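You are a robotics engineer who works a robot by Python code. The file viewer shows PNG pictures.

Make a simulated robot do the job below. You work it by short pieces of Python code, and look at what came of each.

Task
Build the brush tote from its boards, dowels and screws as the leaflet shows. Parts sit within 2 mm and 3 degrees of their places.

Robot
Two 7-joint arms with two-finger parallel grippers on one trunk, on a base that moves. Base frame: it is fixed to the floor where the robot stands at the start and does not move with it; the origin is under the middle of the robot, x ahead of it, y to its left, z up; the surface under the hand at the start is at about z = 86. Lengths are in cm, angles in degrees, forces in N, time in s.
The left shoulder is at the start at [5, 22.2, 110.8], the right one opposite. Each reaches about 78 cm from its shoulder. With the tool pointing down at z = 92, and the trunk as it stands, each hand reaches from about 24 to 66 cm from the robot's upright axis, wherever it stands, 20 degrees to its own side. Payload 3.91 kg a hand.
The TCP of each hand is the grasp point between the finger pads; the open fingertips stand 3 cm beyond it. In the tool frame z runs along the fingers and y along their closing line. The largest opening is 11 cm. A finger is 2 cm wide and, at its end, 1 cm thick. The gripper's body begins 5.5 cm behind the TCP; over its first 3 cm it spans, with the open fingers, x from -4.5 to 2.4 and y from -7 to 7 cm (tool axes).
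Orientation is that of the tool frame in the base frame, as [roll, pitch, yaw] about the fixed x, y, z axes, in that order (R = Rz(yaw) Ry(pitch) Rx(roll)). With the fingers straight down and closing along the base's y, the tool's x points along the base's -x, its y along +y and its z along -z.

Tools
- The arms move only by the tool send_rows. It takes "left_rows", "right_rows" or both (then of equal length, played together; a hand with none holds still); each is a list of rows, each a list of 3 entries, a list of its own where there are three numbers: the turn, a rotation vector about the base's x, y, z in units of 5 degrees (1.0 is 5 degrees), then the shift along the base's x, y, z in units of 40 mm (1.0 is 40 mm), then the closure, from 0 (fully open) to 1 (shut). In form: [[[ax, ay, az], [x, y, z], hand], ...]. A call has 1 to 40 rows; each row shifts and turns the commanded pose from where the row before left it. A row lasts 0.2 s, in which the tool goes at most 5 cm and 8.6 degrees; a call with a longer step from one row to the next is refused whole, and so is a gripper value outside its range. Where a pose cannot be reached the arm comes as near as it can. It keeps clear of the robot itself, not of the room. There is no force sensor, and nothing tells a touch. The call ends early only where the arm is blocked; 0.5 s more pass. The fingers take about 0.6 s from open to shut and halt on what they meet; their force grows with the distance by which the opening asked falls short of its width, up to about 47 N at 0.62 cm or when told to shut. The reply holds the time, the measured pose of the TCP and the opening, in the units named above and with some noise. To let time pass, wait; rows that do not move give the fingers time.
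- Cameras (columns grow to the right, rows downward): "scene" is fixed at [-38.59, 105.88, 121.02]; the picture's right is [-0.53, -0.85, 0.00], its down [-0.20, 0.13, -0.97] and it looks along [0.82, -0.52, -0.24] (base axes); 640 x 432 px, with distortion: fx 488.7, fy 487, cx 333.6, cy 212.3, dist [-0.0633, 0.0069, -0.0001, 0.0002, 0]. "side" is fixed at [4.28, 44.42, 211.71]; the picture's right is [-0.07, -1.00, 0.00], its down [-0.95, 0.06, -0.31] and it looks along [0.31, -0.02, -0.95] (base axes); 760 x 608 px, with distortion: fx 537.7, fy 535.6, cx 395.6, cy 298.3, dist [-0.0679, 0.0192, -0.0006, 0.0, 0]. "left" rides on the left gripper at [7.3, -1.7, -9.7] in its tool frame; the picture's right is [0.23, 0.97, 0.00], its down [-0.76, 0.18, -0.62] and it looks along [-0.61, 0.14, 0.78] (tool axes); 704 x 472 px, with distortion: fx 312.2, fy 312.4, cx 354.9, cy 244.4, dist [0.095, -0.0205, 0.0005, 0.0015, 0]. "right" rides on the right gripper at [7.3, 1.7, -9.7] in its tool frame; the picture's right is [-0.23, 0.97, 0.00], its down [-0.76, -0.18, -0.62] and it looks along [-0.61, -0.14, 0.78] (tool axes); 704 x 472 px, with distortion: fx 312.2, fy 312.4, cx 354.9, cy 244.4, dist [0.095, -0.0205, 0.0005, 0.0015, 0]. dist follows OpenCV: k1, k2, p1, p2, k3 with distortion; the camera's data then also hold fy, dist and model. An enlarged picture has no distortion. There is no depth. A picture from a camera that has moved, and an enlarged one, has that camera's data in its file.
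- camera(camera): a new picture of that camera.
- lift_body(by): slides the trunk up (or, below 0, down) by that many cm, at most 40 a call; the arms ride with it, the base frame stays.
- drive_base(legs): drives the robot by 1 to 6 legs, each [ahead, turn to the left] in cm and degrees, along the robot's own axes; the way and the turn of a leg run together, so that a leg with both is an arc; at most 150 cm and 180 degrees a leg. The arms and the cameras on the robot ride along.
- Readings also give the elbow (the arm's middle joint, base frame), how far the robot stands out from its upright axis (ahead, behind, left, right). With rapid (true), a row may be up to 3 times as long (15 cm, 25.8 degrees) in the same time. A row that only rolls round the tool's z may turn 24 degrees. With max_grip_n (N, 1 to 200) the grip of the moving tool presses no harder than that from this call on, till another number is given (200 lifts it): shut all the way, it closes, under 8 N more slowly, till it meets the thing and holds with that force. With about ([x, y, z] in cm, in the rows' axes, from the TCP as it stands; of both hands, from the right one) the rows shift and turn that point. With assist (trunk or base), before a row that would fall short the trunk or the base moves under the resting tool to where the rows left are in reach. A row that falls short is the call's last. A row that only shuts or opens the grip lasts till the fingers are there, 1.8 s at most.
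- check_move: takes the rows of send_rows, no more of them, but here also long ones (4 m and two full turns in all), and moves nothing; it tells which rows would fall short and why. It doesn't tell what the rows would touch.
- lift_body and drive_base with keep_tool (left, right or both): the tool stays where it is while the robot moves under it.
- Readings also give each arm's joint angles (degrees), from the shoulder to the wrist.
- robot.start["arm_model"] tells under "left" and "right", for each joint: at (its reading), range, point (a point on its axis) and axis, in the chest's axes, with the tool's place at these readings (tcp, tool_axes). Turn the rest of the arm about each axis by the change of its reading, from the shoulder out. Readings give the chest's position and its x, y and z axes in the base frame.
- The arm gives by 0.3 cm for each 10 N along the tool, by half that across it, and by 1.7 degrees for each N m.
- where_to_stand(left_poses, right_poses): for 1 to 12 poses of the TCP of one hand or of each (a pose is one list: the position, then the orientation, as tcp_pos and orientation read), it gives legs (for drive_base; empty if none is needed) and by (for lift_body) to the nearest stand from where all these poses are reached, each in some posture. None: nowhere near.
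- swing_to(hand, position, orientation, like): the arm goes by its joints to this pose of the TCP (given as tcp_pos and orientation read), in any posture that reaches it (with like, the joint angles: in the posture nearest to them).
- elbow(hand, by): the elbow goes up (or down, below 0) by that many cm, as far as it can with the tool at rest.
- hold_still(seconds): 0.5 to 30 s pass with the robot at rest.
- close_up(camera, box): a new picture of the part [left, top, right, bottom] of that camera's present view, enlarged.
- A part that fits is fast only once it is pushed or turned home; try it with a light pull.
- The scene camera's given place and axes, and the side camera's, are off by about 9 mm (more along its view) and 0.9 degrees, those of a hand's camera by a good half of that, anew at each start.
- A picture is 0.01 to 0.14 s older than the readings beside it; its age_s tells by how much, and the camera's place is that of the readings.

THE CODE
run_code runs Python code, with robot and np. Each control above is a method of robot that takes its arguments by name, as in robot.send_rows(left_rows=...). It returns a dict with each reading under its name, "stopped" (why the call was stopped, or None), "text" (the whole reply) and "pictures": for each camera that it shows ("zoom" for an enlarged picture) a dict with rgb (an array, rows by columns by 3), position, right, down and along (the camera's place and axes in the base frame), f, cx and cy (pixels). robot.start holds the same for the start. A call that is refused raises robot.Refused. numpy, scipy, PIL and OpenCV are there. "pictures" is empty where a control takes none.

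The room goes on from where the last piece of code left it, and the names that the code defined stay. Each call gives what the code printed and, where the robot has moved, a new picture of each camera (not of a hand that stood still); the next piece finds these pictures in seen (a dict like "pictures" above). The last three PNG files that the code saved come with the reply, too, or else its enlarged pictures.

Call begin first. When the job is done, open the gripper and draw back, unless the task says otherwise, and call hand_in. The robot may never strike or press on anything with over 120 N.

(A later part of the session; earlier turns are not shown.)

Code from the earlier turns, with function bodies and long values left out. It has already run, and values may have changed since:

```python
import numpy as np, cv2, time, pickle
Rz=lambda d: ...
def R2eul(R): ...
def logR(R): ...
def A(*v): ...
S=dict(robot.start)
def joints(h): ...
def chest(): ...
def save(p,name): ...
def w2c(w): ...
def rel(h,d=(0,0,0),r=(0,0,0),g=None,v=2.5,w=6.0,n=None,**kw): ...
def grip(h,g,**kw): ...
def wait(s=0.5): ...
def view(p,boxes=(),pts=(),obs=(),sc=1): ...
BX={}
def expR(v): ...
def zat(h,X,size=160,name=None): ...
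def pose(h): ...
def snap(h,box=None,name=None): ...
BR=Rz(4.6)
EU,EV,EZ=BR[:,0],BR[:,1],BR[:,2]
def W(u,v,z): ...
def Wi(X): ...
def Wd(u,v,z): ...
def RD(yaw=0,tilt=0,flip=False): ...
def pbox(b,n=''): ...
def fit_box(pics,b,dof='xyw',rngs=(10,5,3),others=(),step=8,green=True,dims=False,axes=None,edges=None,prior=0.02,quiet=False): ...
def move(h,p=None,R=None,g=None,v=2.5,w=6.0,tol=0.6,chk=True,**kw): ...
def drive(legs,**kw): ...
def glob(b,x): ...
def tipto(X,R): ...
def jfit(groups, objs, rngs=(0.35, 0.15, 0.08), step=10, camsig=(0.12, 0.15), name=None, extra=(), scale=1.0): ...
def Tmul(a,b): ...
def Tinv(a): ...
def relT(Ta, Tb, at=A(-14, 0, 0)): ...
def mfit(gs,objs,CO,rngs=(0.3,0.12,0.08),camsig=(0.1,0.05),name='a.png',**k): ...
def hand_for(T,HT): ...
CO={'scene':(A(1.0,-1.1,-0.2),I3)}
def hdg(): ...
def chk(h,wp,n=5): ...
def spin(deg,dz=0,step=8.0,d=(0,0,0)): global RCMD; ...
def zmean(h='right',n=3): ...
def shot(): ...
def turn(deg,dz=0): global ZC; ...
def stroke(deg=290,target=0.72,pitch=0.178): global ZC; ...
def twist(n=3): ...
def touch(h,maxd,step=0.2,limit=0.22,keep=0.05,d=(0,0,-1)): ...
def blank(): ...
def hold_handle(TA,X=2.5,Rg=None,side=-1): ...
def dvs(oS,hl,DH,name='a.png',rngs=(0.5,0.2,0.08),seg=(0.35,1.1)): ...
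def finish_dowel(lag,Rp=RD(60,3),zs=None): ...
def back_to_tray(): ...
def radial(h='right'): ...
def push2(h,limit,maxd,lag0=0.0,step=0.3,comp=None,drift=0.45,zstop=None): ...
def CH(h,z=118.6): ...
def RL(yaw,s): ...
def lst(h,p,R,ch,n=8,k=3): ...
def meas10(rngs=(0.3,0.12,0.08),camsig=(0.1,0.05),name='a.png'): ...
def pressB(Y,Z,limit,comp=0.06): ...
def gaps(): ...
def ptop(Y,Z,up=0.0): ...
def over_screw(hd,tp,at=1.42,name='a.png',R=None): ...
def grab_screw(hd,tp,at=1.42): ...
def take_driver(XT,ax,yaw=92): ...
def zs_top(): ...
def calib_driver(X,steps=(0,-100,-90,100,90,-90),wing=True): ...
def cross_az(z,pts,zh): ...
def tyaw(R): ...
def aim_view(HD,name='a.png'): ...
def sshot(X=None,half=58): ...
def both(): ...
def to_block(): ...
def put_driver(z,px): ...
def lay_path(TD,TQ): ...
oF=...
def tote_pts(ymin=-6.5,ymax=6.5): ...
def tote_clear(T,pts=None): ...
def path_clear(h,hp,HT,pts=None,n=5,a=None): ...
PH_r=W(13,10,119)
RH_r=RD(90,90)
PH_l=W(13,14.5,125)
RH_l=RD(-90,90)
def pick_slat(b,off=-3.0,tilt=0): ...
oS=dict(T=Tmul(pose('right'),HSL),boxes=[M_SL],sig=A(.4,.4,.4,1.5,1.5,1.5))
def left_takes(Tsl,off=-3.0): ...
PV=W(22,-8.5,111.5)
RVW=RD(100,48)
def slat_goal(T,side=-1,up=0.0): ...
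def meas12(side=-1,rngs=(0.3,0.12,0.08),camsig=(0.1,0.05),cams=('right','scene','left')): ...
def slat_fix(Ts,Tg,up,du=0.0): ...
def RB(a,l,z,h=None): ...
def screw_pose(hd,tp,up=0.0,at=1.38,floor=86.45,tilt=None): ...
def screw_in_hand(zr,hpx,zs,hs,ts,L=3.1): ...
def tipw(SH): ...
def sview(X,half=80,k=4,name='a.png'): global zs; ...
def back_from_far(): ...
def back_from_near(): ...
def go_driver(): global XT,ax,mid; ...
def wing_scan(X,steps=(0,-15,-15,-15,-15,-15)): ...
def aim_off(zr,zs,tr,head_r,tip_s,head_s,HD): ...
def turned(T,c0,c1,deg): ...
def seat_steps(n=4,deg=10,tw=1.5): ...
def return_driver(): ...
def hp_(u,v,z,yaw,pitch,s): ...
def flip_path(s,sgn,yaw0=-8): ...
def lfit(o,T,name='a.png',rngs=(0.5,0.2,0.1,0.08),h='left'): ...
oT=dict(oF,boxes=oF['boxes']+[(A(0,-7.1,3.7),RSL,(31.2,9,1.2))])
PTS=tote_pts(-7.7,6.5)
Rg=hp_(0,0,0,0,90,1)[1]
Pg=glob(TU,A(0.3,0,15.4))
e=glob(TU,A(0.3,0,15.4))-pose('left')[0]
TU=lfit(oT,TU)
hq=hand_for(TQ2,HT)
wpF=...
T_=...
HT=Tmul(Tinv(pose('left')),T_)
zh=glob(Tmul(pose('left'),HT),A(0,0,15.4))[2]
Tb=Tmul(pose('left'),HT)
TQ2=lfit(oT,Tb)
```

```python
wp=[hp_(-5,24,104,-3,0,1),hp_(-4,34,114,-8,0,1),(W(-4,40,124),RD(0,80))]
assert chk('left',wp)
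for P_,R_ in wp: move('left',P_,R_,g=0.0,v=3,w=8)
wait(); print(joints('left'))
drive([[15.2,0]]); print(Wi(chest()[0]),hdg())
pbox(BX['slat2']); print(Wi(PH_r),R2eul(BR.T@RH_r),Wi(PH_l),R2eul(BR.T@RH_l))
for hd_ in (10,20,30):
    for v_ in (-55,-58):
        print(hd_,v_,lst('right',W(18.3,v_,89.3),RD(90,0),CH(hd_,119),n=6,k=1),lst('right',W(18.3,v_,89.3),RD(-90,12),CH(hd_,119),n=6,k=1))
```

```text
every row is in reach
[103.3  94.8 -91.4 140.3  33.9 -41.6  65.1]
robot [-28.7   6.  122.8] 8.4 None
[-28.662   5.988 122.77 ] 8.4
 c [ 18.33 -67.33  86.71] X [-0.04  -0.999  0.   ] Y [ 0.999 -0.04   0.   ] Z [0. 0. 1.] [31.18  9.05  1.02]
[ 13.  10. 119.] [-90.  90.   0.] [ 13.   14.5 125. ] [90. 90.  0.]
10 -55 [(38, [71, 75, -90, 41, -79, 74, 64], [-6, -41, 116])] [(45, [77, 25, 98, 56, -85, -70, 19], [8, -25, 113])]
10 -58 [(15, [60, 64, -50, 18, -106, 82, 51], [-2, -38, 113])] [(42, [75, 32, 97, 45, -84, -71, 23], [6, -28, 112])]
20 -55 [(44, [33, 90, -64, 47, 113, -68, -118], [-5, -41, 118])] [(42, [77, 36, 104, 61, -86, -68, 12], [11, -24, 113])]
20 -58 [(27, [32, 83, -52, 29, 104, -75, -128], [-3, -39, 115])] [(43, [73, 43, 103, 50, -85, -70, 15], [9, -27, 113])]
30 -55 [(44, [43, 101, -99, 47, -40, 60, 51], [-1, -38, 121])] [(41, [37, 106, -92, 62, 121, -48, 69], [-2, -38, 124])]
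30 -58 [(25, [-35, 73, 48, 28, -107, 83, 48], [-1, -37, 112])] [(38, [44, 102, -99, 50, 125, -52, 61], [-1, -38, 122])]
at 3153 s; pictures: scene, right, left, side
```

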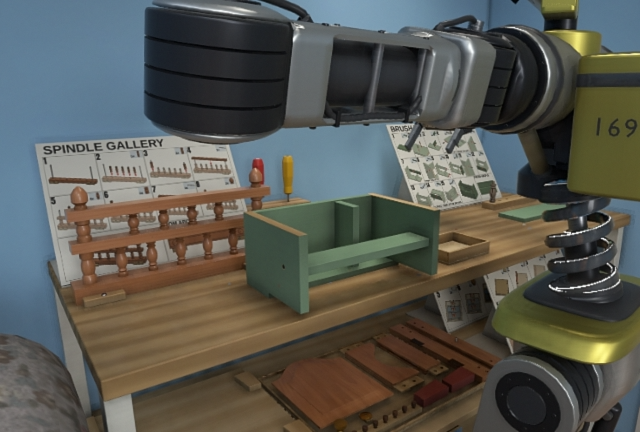

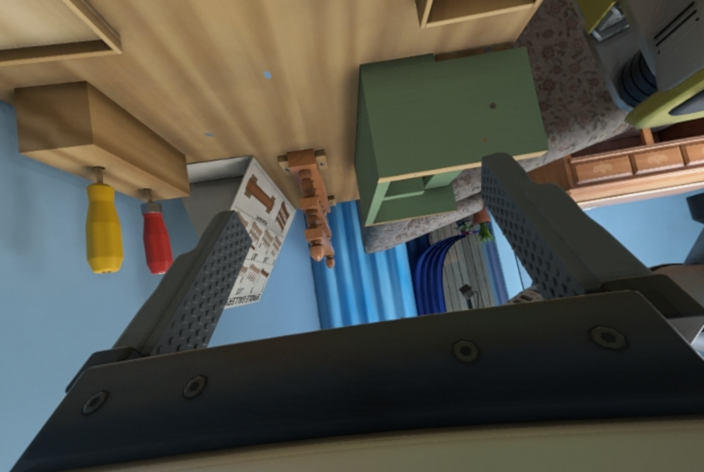

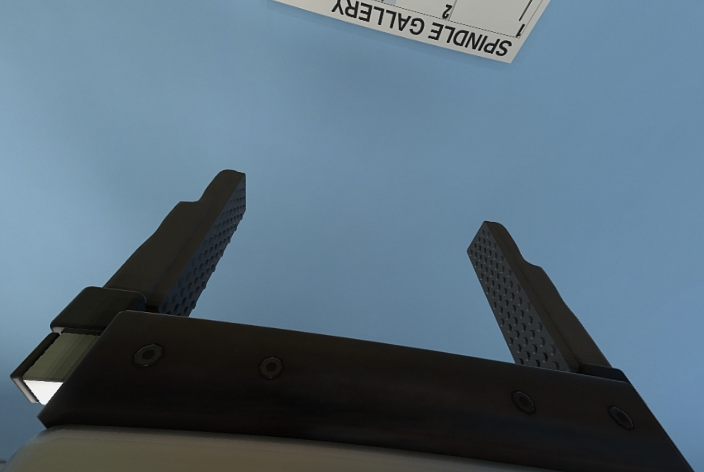

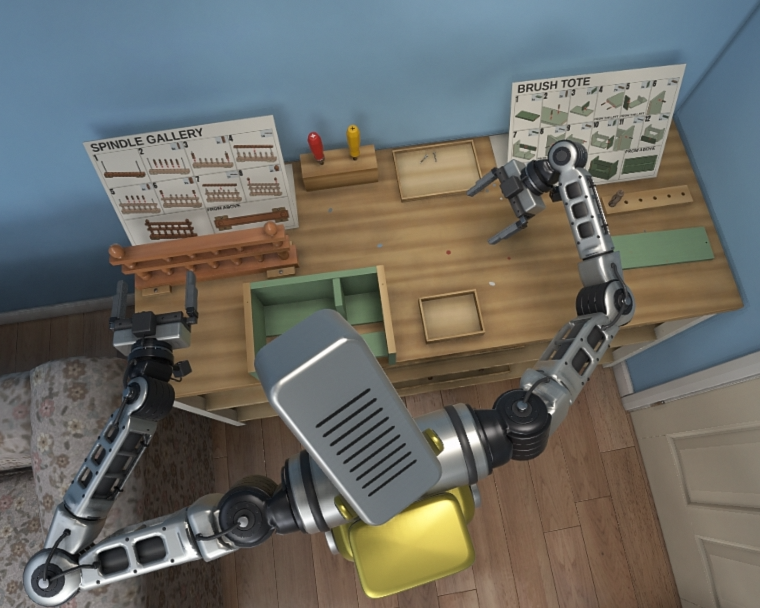

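```python
drive([[0,14-hdg()]],keep_tool='right')
wp=[(W(20,-36,106),RD(90,15)),(W(18.8,-55,97),RD(88,0)),(W(18.8,-55,89.2),RD(88,0))]
if chk('right',wp):
    for P_,R_ in wp[:2]: move('right',P_,R_,g=0.0,v=3,w=8)
    wait(); print(joints('right'),Wi(S['right_elbow']),chest()[0])
    b=(BX['slat2'][0]*A(1,1,0)+A(0,0,86.6),BX['slat2'][1],np.array((31.2,9,1.2)))
    p=snap('right'); b,ob=fit_box([p],b,dof='xyw',rngs=(12,6,3),prior=0.1); pbox(b); save(view(p,boxes=[b]),'a.png')
```

```text
robot [-28.7   6.  122.8] 13.6 None
every row is in reach
[  43.5   80.7  -45.8   45.6   86.5  -83.8 -112.1] [ -6.469 -41.505 119.37 ] [ -0.12  43.67 122.77]
  fit n=61 med 0.64 px, inl 0.89
 c [ 18.4  -67.25  86.6 ] X [-0.031 -1.     0.   ] Y [ 1.    -0.031  0.   ] Z [0. 0. 1.] [31.2  9.   1.2]
at 3159 s; pictures: scene, right, left, side, a.png
```

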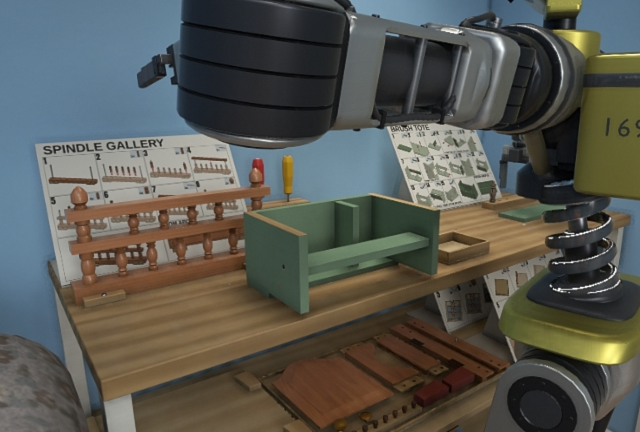

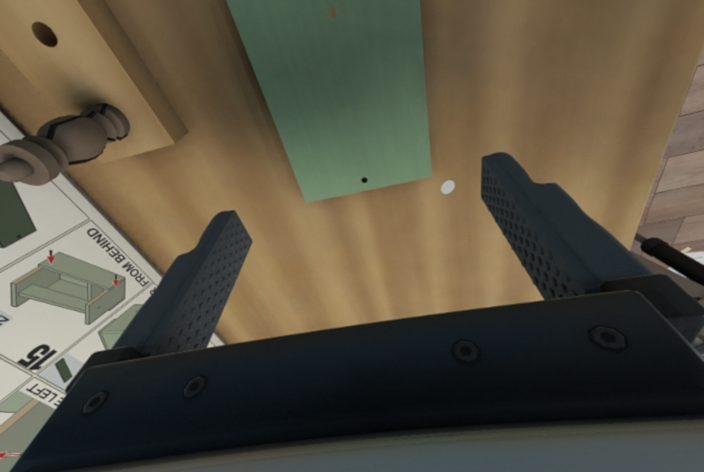

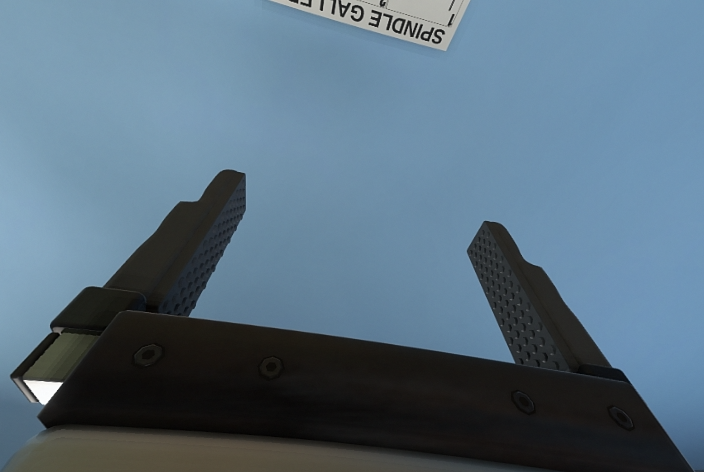

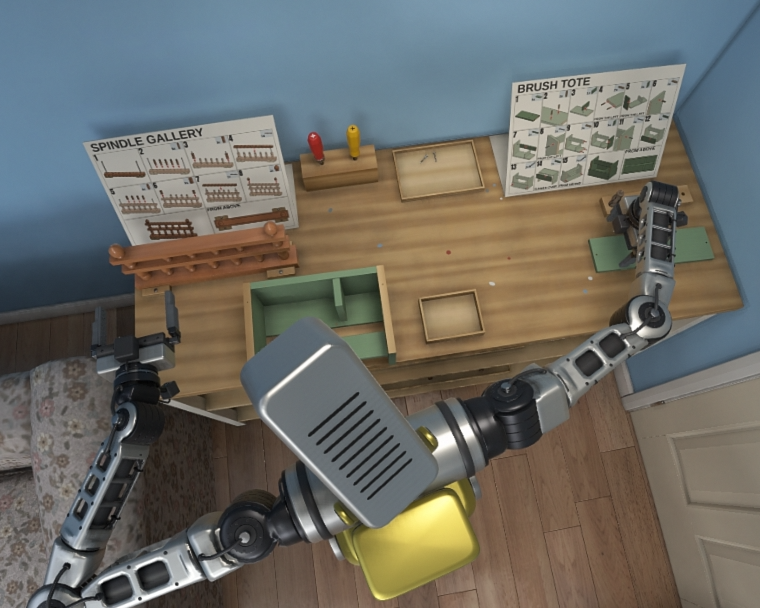

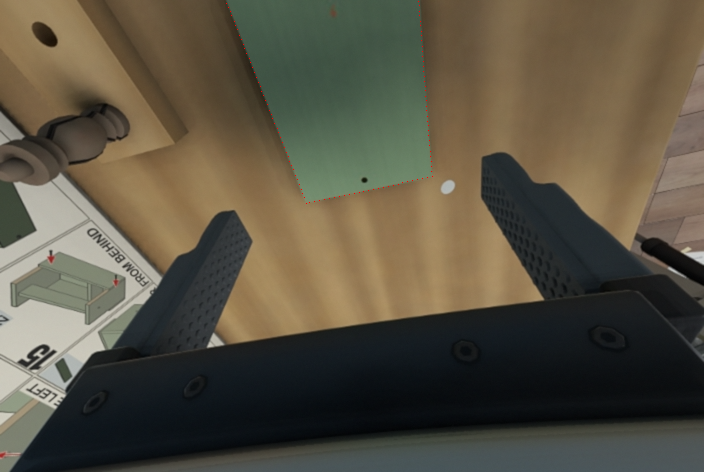

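```python
yw=R2eul(b[1])[2]+90-4.6; Rg=RD(90+yw,0); Pg=tipto(b[0]-b[1][:,0]*12.3+A(0,0,-0.6+0.3),Rg); print(yw,Wi(Pg))
move('right',Pg+EZ*2.5,Rg,v=1.5); move('right',Pg,Rg,v=0.8); wait(); print(Wi(pose('right')[0]))
grip('right',w2c(9.6)); grip('right',1.0,max_grip_n=30); wait(); print(S['right_grip_width'])
move('right',Pg+Wd(1.0,24,0),Rg,v=1.2); wait(); print(S['right_grip_width'],Wi(pose('right')[0]))
grip('right',w2c(9.6)); grip('right',0.0,max_grip_n=200); wait(); rel('right',(0,0,8),v=2); 
b=(b[0]+Wd(1.0,24,0),b[1],b[2]); move('right',b[0]+Wd(0,-2,14),Rg,v=2.5); wait()
p=snap('right'); b,ob=fit_box([p],b,dof='xyw',rngs=(12,6,3),prior=0.1); pbox(b); save(view(p,boxes=[b]),'a.png')
```

```text
-1.792904026701171 [ 18.79 -54.96  89.3 ]
[ 18.957 -54.81   89.404]
8.98
8.98 [ 19.866 -30.984  89.377]
  fit n=83 med 0.43 px, inl 1.00
 c [ 19.45 -43.32  86.6 ] X [-0.03 -1.    0.  ] Y [ 1.   -0.03  0.  ] Z [0. 0. 1.] [31.2  9.   1.2]
at 3175 s; pictures: scene, right, side, a.png
```

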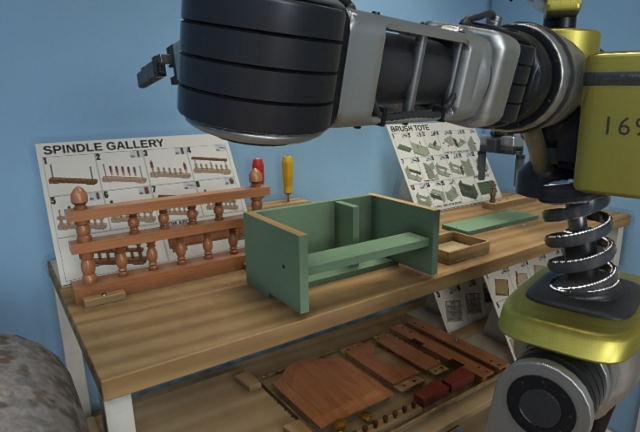

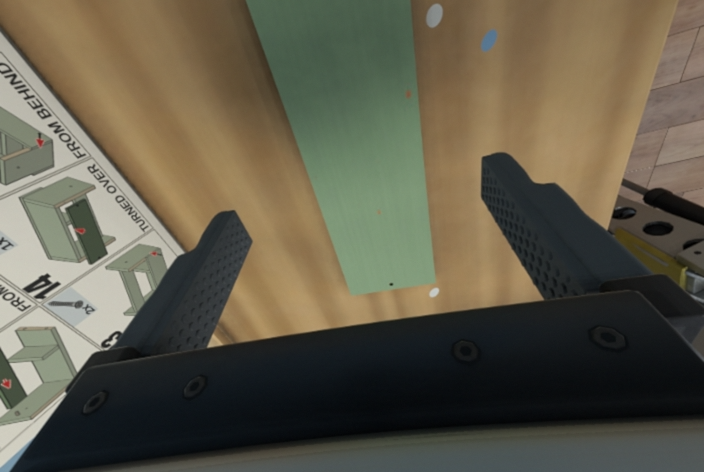

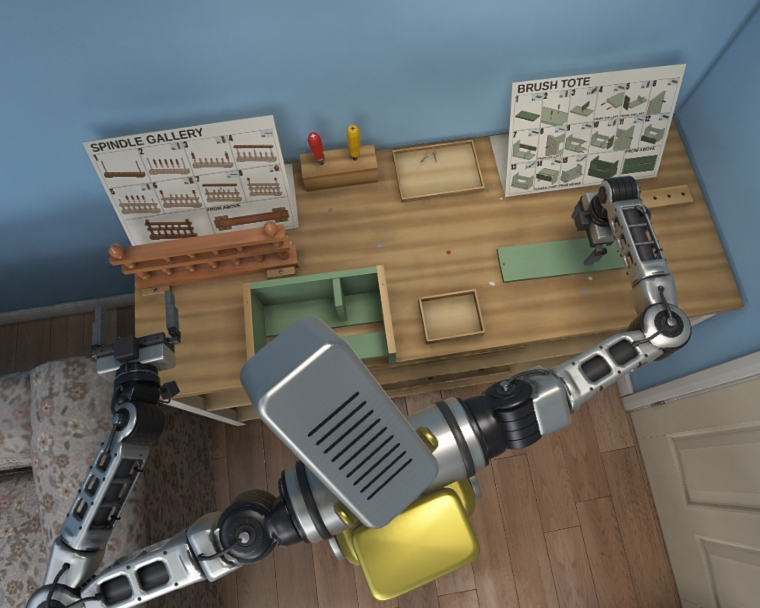

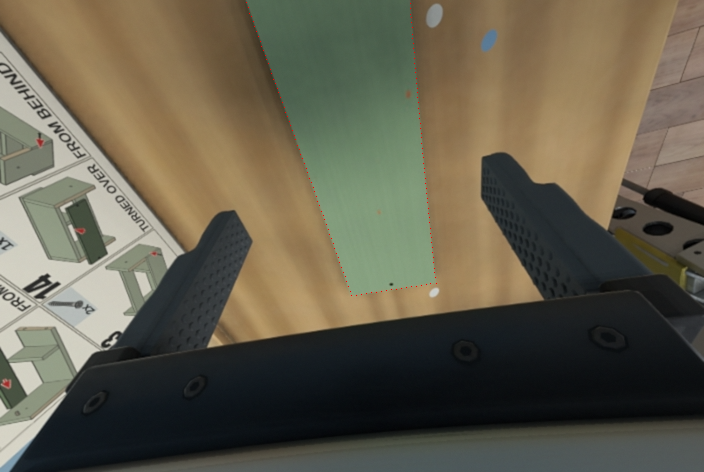

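```python
drive([[0,10-hdg()]],keep_tool='right')
p=snap('right'); b,ob=fit_box([p],b,dof='xyw',rngs=(12,6,3),prior=0.1); pbox(b)
HSL=pick_slat(b); print(HSL[0],S['right_grip_width'])
wp=[(W(23,-30,112),RD(90,10)),(W(18,-10,119),RD(90,45)),(PH_r,RH_r)]
if chk('right',wp):
    for P_,R_ in wp: move('right',P_,R_,v=2,w=5)
    wait(); print(S['right_grip_width'],joints('right'),Wi(Tmul(pose('right'),HSL)[0]))
wpl=[(W(8,40,120),RD(-70,90)),(PH_l+EV*11,RH_l),(PH_l,RH_l)]; chk('left',wpl)
```

```text
robot [-28.6   6.  123.1] 10.3 None
  fit n=83 med 0.41 px, inl 1.00
 c [ 19.47 -43.35  86.6 ] X [-0.029 -1.     0.   ] Y [ 1.    -0.029  0.   ] Z [0. 0. 1.] [31.2  9.   1.2]
  fit n=78 med 0.12 px, inl 1.00
side 0.1
touch: sent 0.90 lag 0.32
tips 85.9 width 8.96
[-3.07   0.009  2.488] 8.96
every row is in reach
8.96 [ 39.9  41.6 -35.4 118.1 111.2 -38.9 -41. ] [ 12.876  12.548 122.111]
every row is in reach
at 3198 s; pictures: scene, right, left, side, 4551_zoom.png, 4552_zoom.png, 4553_zoom.png
```

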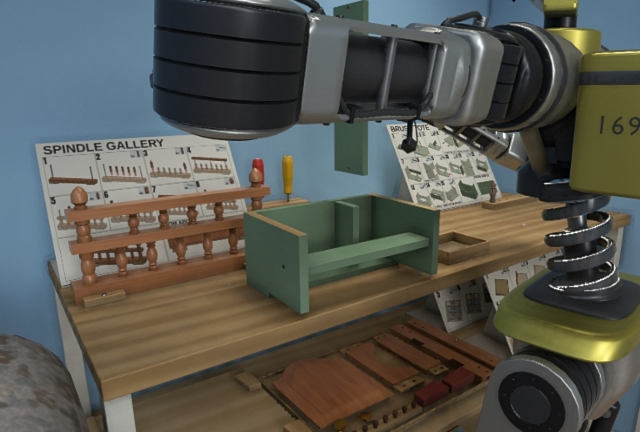

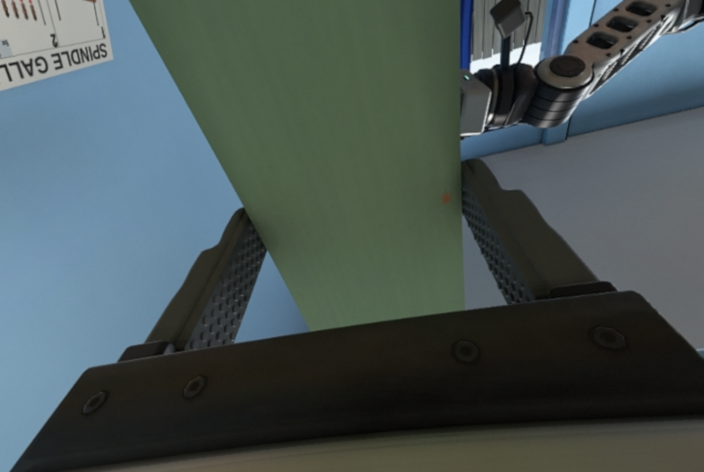

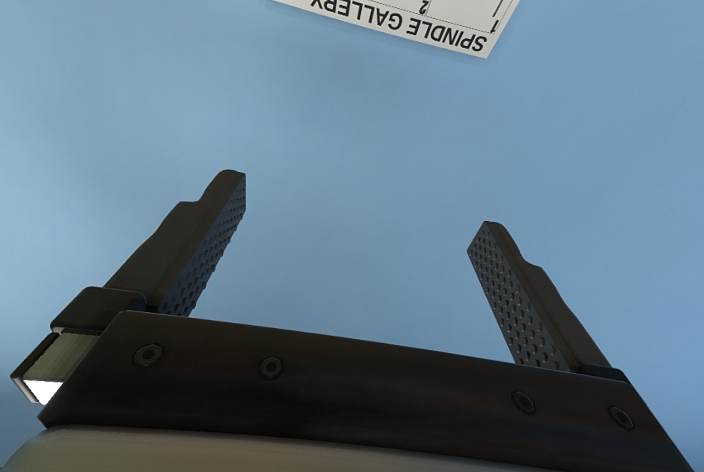

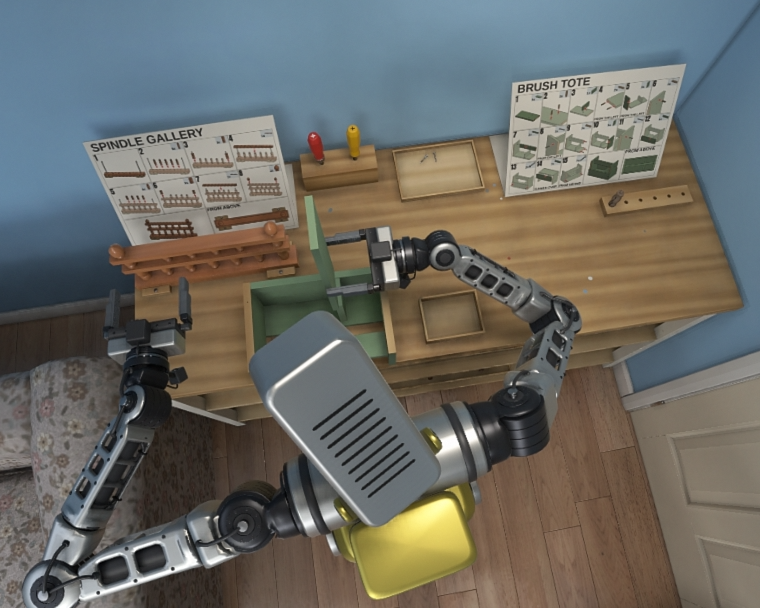

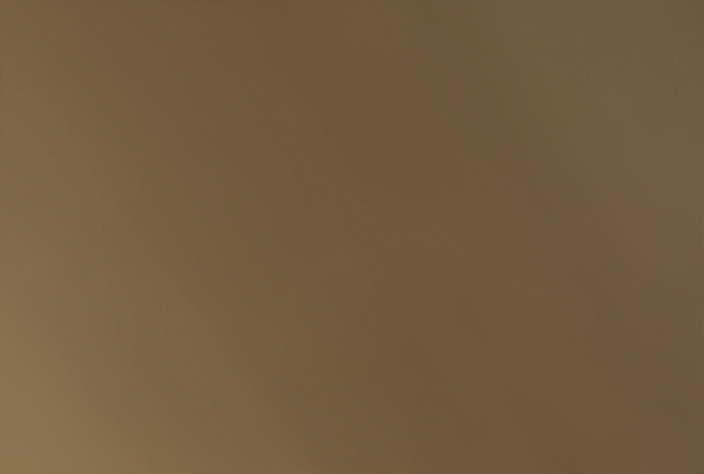

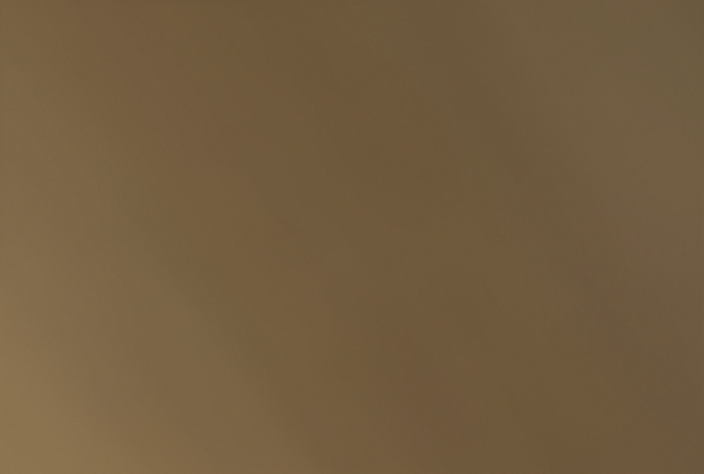

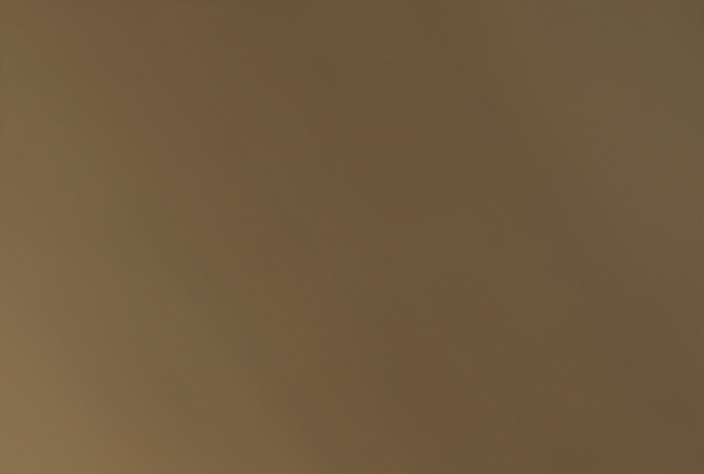

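```python
for P_,R_ in wpl[:2]: move('left',P_,R_,g=0.0,v=2.5,w=7)
wait(); print(joints('left'))
Tsl=Tmul(pose('right'),HSL); p=snap('left')
Ts,Q=jfit([[p]],[dict(oS,T=Tsl,sig=A(.4,.4,.4,1,1,1))],rngs=(0.6,0.25,0.12,0.08),camsig=(0.01,0.01),name='a.png'); relT(Tsl,Ts[0],at=A(-3,0,0))
```

```text
[ 57.   44.7 -36.9  92.1 -34.3  72.  118.7]
  jfit edges 64 pins 0 holes 0 med 0.003 inl 0.98
  off [0.136 0.13  0.174] turn [ 0.18 -0.31  0.05]
at 3204 s; pictures: scene, left, side, a.png
```

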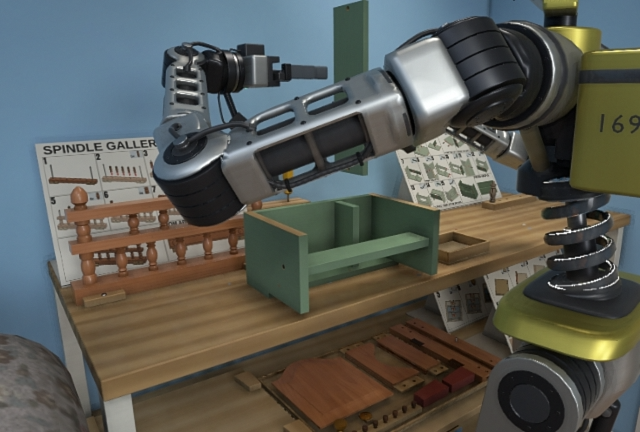

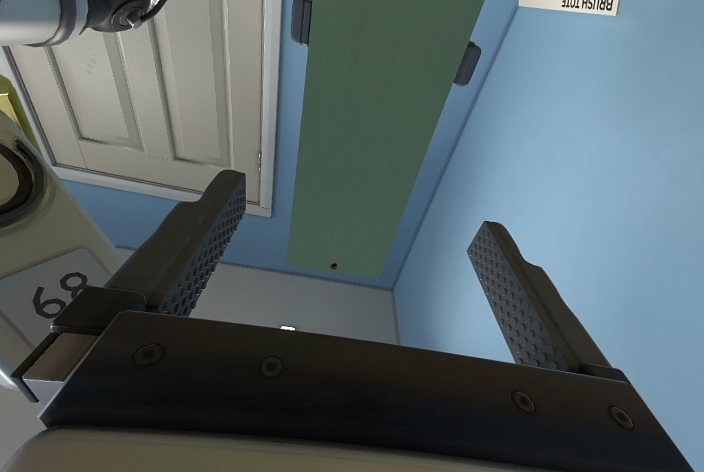

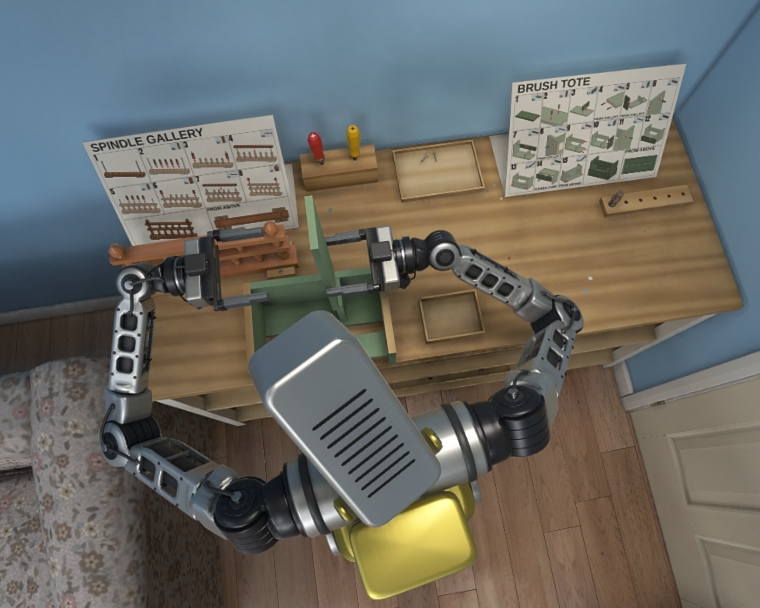

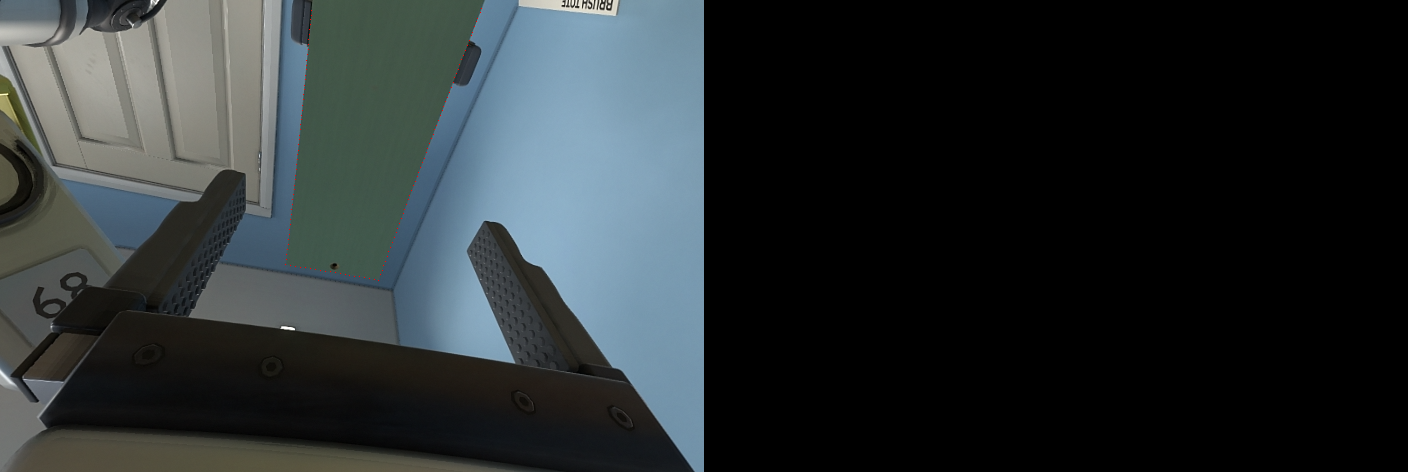

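```python
HSL_l=left_takes(Ts[0]); print(HSL_l[0],HSL_l[1].round(3))
wp=[(W(18,-8,116),RD(95,65)),(PV+A(0,0,1.2)+Wd(-1,0,0),RVW)]
if chk('right',wp):
    for P_,R_ in wp: move('right',P_,R_,v=2.5,w=7)
wait(); oT['T']=(TQ2[0]+Wd(-0.5,0,-0.1),TQ2[1])
gs=[[zat('right',glob(oT['T'],A(10,6.5,5)),330)],[zat('scene',glob(oT['T'],A(-10,6.5,6)),130),zat('scene',glob(oT['T'],A(8,6.5,8)),130)]]
Ts=mfit(gs,[oT],CO,rngs=(0.8,0.3,0.12,0.08)); print(Wi(oT['T'][0]),(BR.T@oT['T'][1]).round(3),S['left_grip_width'])
```

```text
turn [-0.02 -0.41  0.02]
  jfit edges 64 pins 0 holes 0 med 0.002 inl 0.97
  off [ 0.045 -0.032  0.   ] turn [ 0.02  0.07 -0.  ]
left width 8.97
[2.962 0.    1.27 ] [[ 1.     0.008  0.   ]
 [-0.008  1.     0.001]
 [-0.    -0.001  1.   ]]
every row is in reach
  jfit edges 966 pins 0 holes 0 med 0.012 inl 0.95
[18.723 16.92  93.611] [[-0.019 -0.001 -1.   ]
 [-1.    -0.002  0.019]
 [-0.002  1.    -0.001]] 8.97
at 3218 s; pictures: scene, right, left, side, a.png
```

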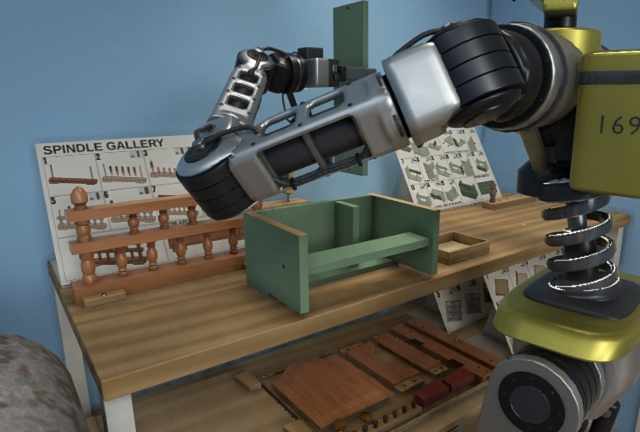

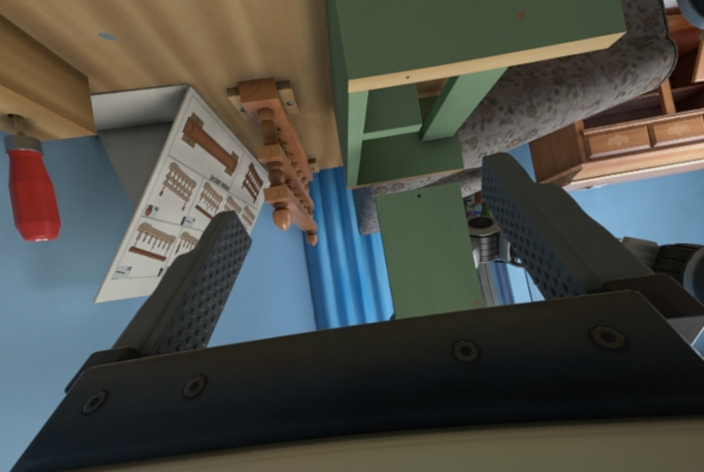

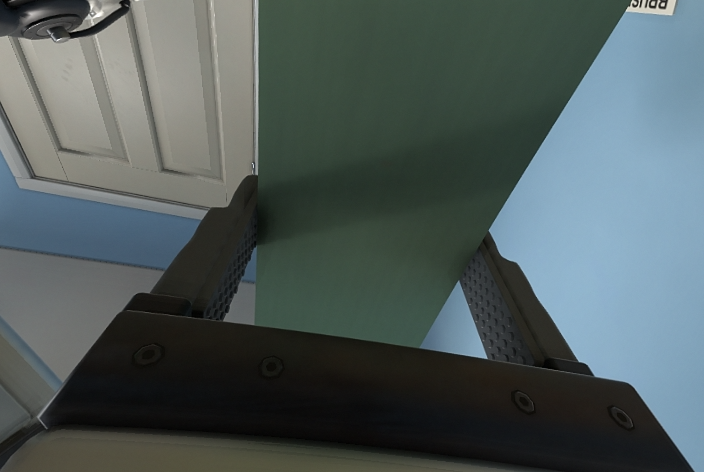

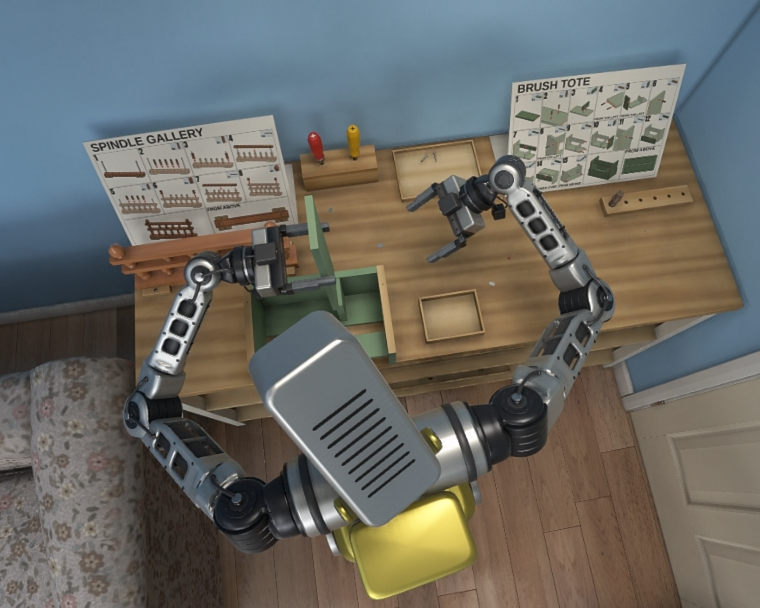

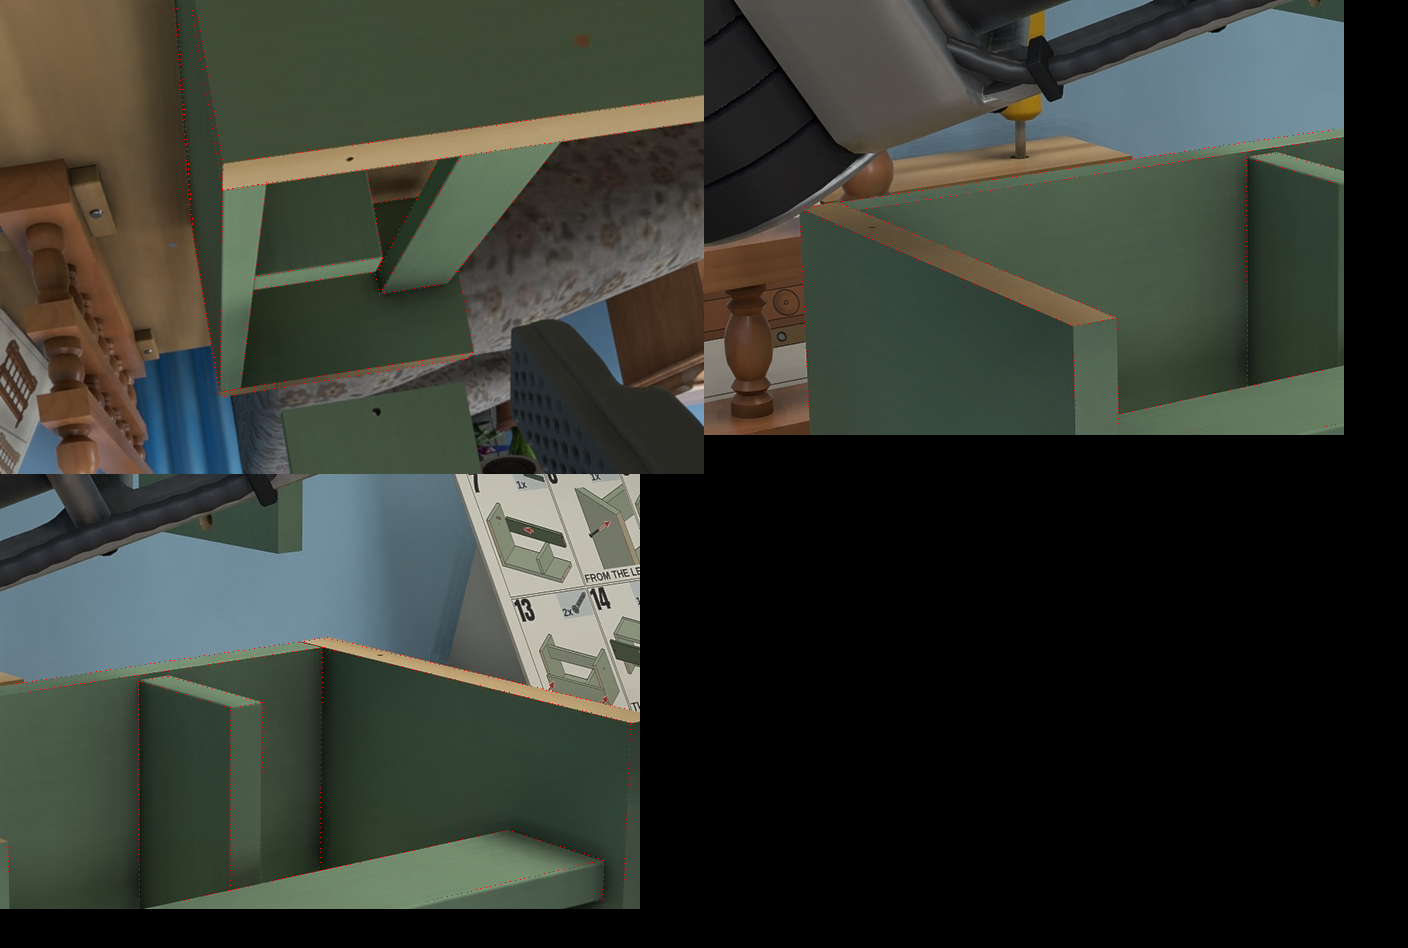

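```python
oF0=oF; oF=oT
Tg=slat_goal(oF['T'],1); hq=hand_for((Tg[0]+EU*0.25,Tg[1]),HSL_l); print(Wi(hq[0]))
wp=[(W(14,14,123),RD(-90,50)),(hq[0]+EZ*12,hq[1]),(hq[0]+EZ*2.2,hq[1]),(hq[0],hq[1])]
SP=np.array([(x,y,z_) for x in (-15.6,15.6) for y in (-4.5,4.5) for z_ in (-.6,.6)])
a_=pose('left'); lo=[]
for b_ in wp[:3]:
    for t in np.linspace(0,1,6):
        T=Tmul((a_[0]+t*(b_[0]-a_[0]),expR(t*logR(b_[1]@a_[1].T))@a_[1]),HSL_l); X=T[0]+SP@T[1].T; lo.append((round(X[:,2].min(),1),round(min(Wi(x)[1] for x in X),1)))
    a_=b_
print([(float(a),float(b)) for a,b in lo],Wi(pose('right')[0]))
if chk('left',wp) and min(l[0] for l in lo)>101.5:
    for P_,R_ in wp[:3]: move('left',P_,R_,v=1.5,w=4)
    wait(); print(S['left_grip_width'],joints('left')); oS['T']=Tmul(pose('left'),HSL_l)
    Ts,Tg=meas12(1,rngs=(0.6,0.25,0.12,0.08))
```

```text
[ 15.186  14.015 101.972]
[(106.6, 11.9), (106.1, 10.2), (105.9, 8.6), (106.1, 7.1), (106.7, 5.7), (107.6, 4.4), (107.6, 4.4), (107.8, 3.1), (108.5, 2.1), (109.5, 1.5), (110.7, 1.2), (112.1, 1.3), (112.1, 1.3), (110.1, 1.3), (108.2, 1.3), (106.2, 1.3), (104.2, 1.3), (102.3, 1.3)] [ 20.888  -8.521 112.602]
every row is in reach
8.97 [ 92.3  13.4 -92.9  87.1 -87.9  88.  151.8]
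  jfit edges 1188 pins 0 holes 0 med 0.009 inl 0.95
near  off [ 0.128 -0.08   2.177] turn [ 0.25 -0.13 -0.38]
far   off [ 0.323 -0.085  2.311] turn [ 0.25 -0.13 -0.38]
at 3227 s; pictures: scene, left, side, a.png
```

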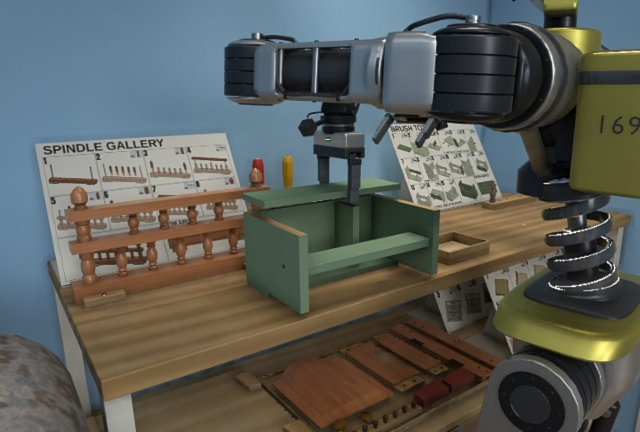

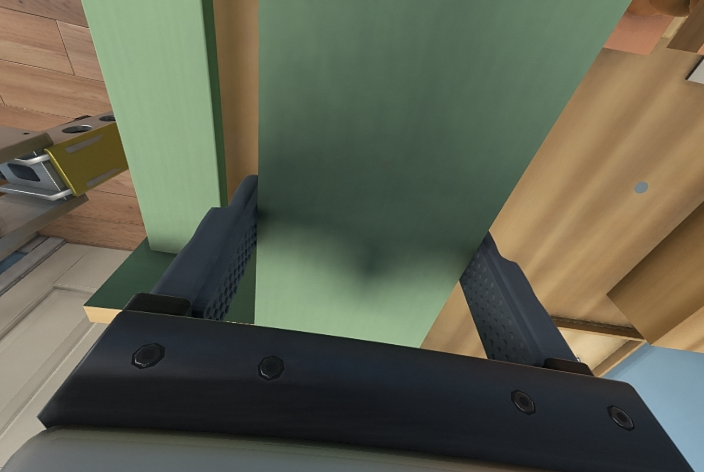

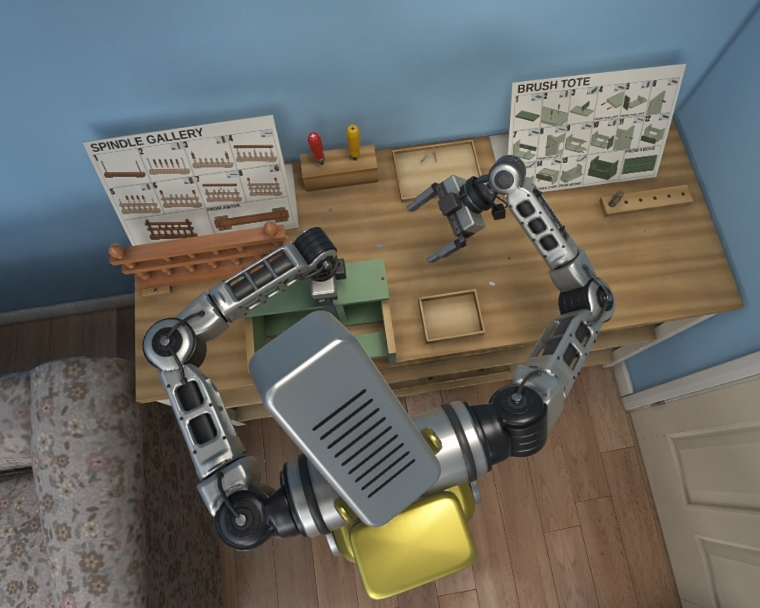

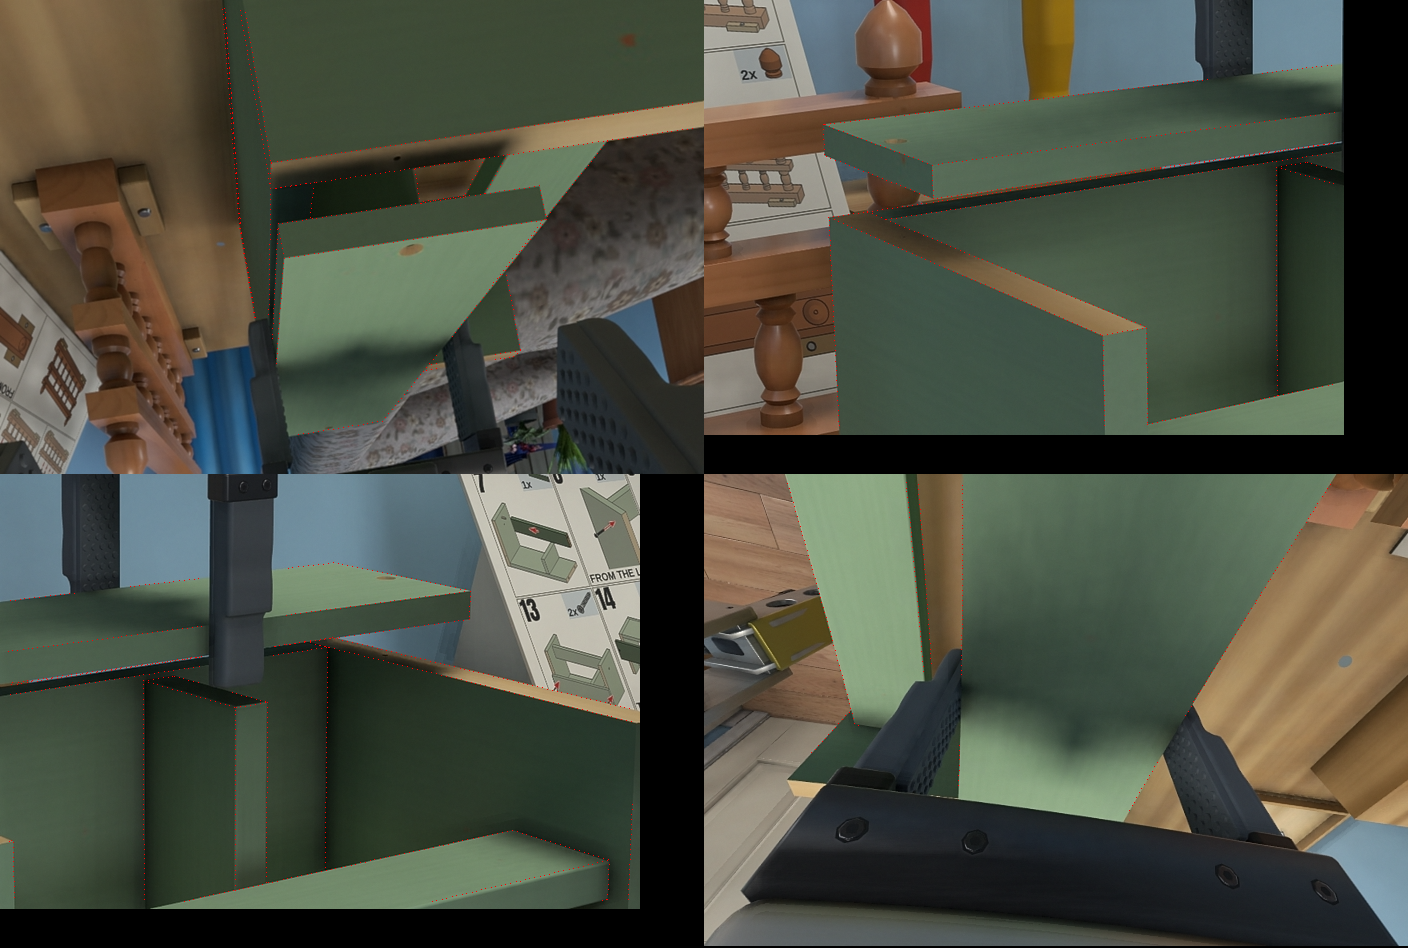

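```python
slat_fix(Ts,Tg,0.25,0.28)
touch('left',0.8,step=0.08,limit=0.12,keep=0.02)
Ts,Tg=meas12(1)
grip('left',w2c(9.5)); grip('left',w2c(10.0)); wait()
P,R=pose('left'); up=(Ts[1][0][2]-0.6+0.3)-(P[2]-3); print('up',up); rel('left',(0,0,up),v=0.7); wait()
grip('left',w2c(9.4)); grip('left',1.0,max_grip_n=30); wait(); print(S['left_grip_width'])
Ts,Tg=meas12(1)
```

```text
fix [ 0.055  0.082 -1.994] turn [-0.25  0.13  0.38]
touch: sent 0.32 lag 0.29
  jfit edges 935 pins 0 holes 0 med 0.007 inl 0.98
near  off [ 0.274 -0.014  0.181] turn [-0.23  0.22  0.11]
far   off [ 0.215 -0.013  0.06 ] turn [-0.23  0.22  0.11]
up 1.3549478895964029
8.96
  jfit edges 876 pins 0 holes 0 med 0.006 inl 0.97
near  off [0.229 0.004 0.015] turn [-0.01 -0.13  0.06]
far   off [0.198 0.005 0.012] turn [-0.01 -0.13  0.06]
at 3237 s; pictures: scene, left, side, a.png
```

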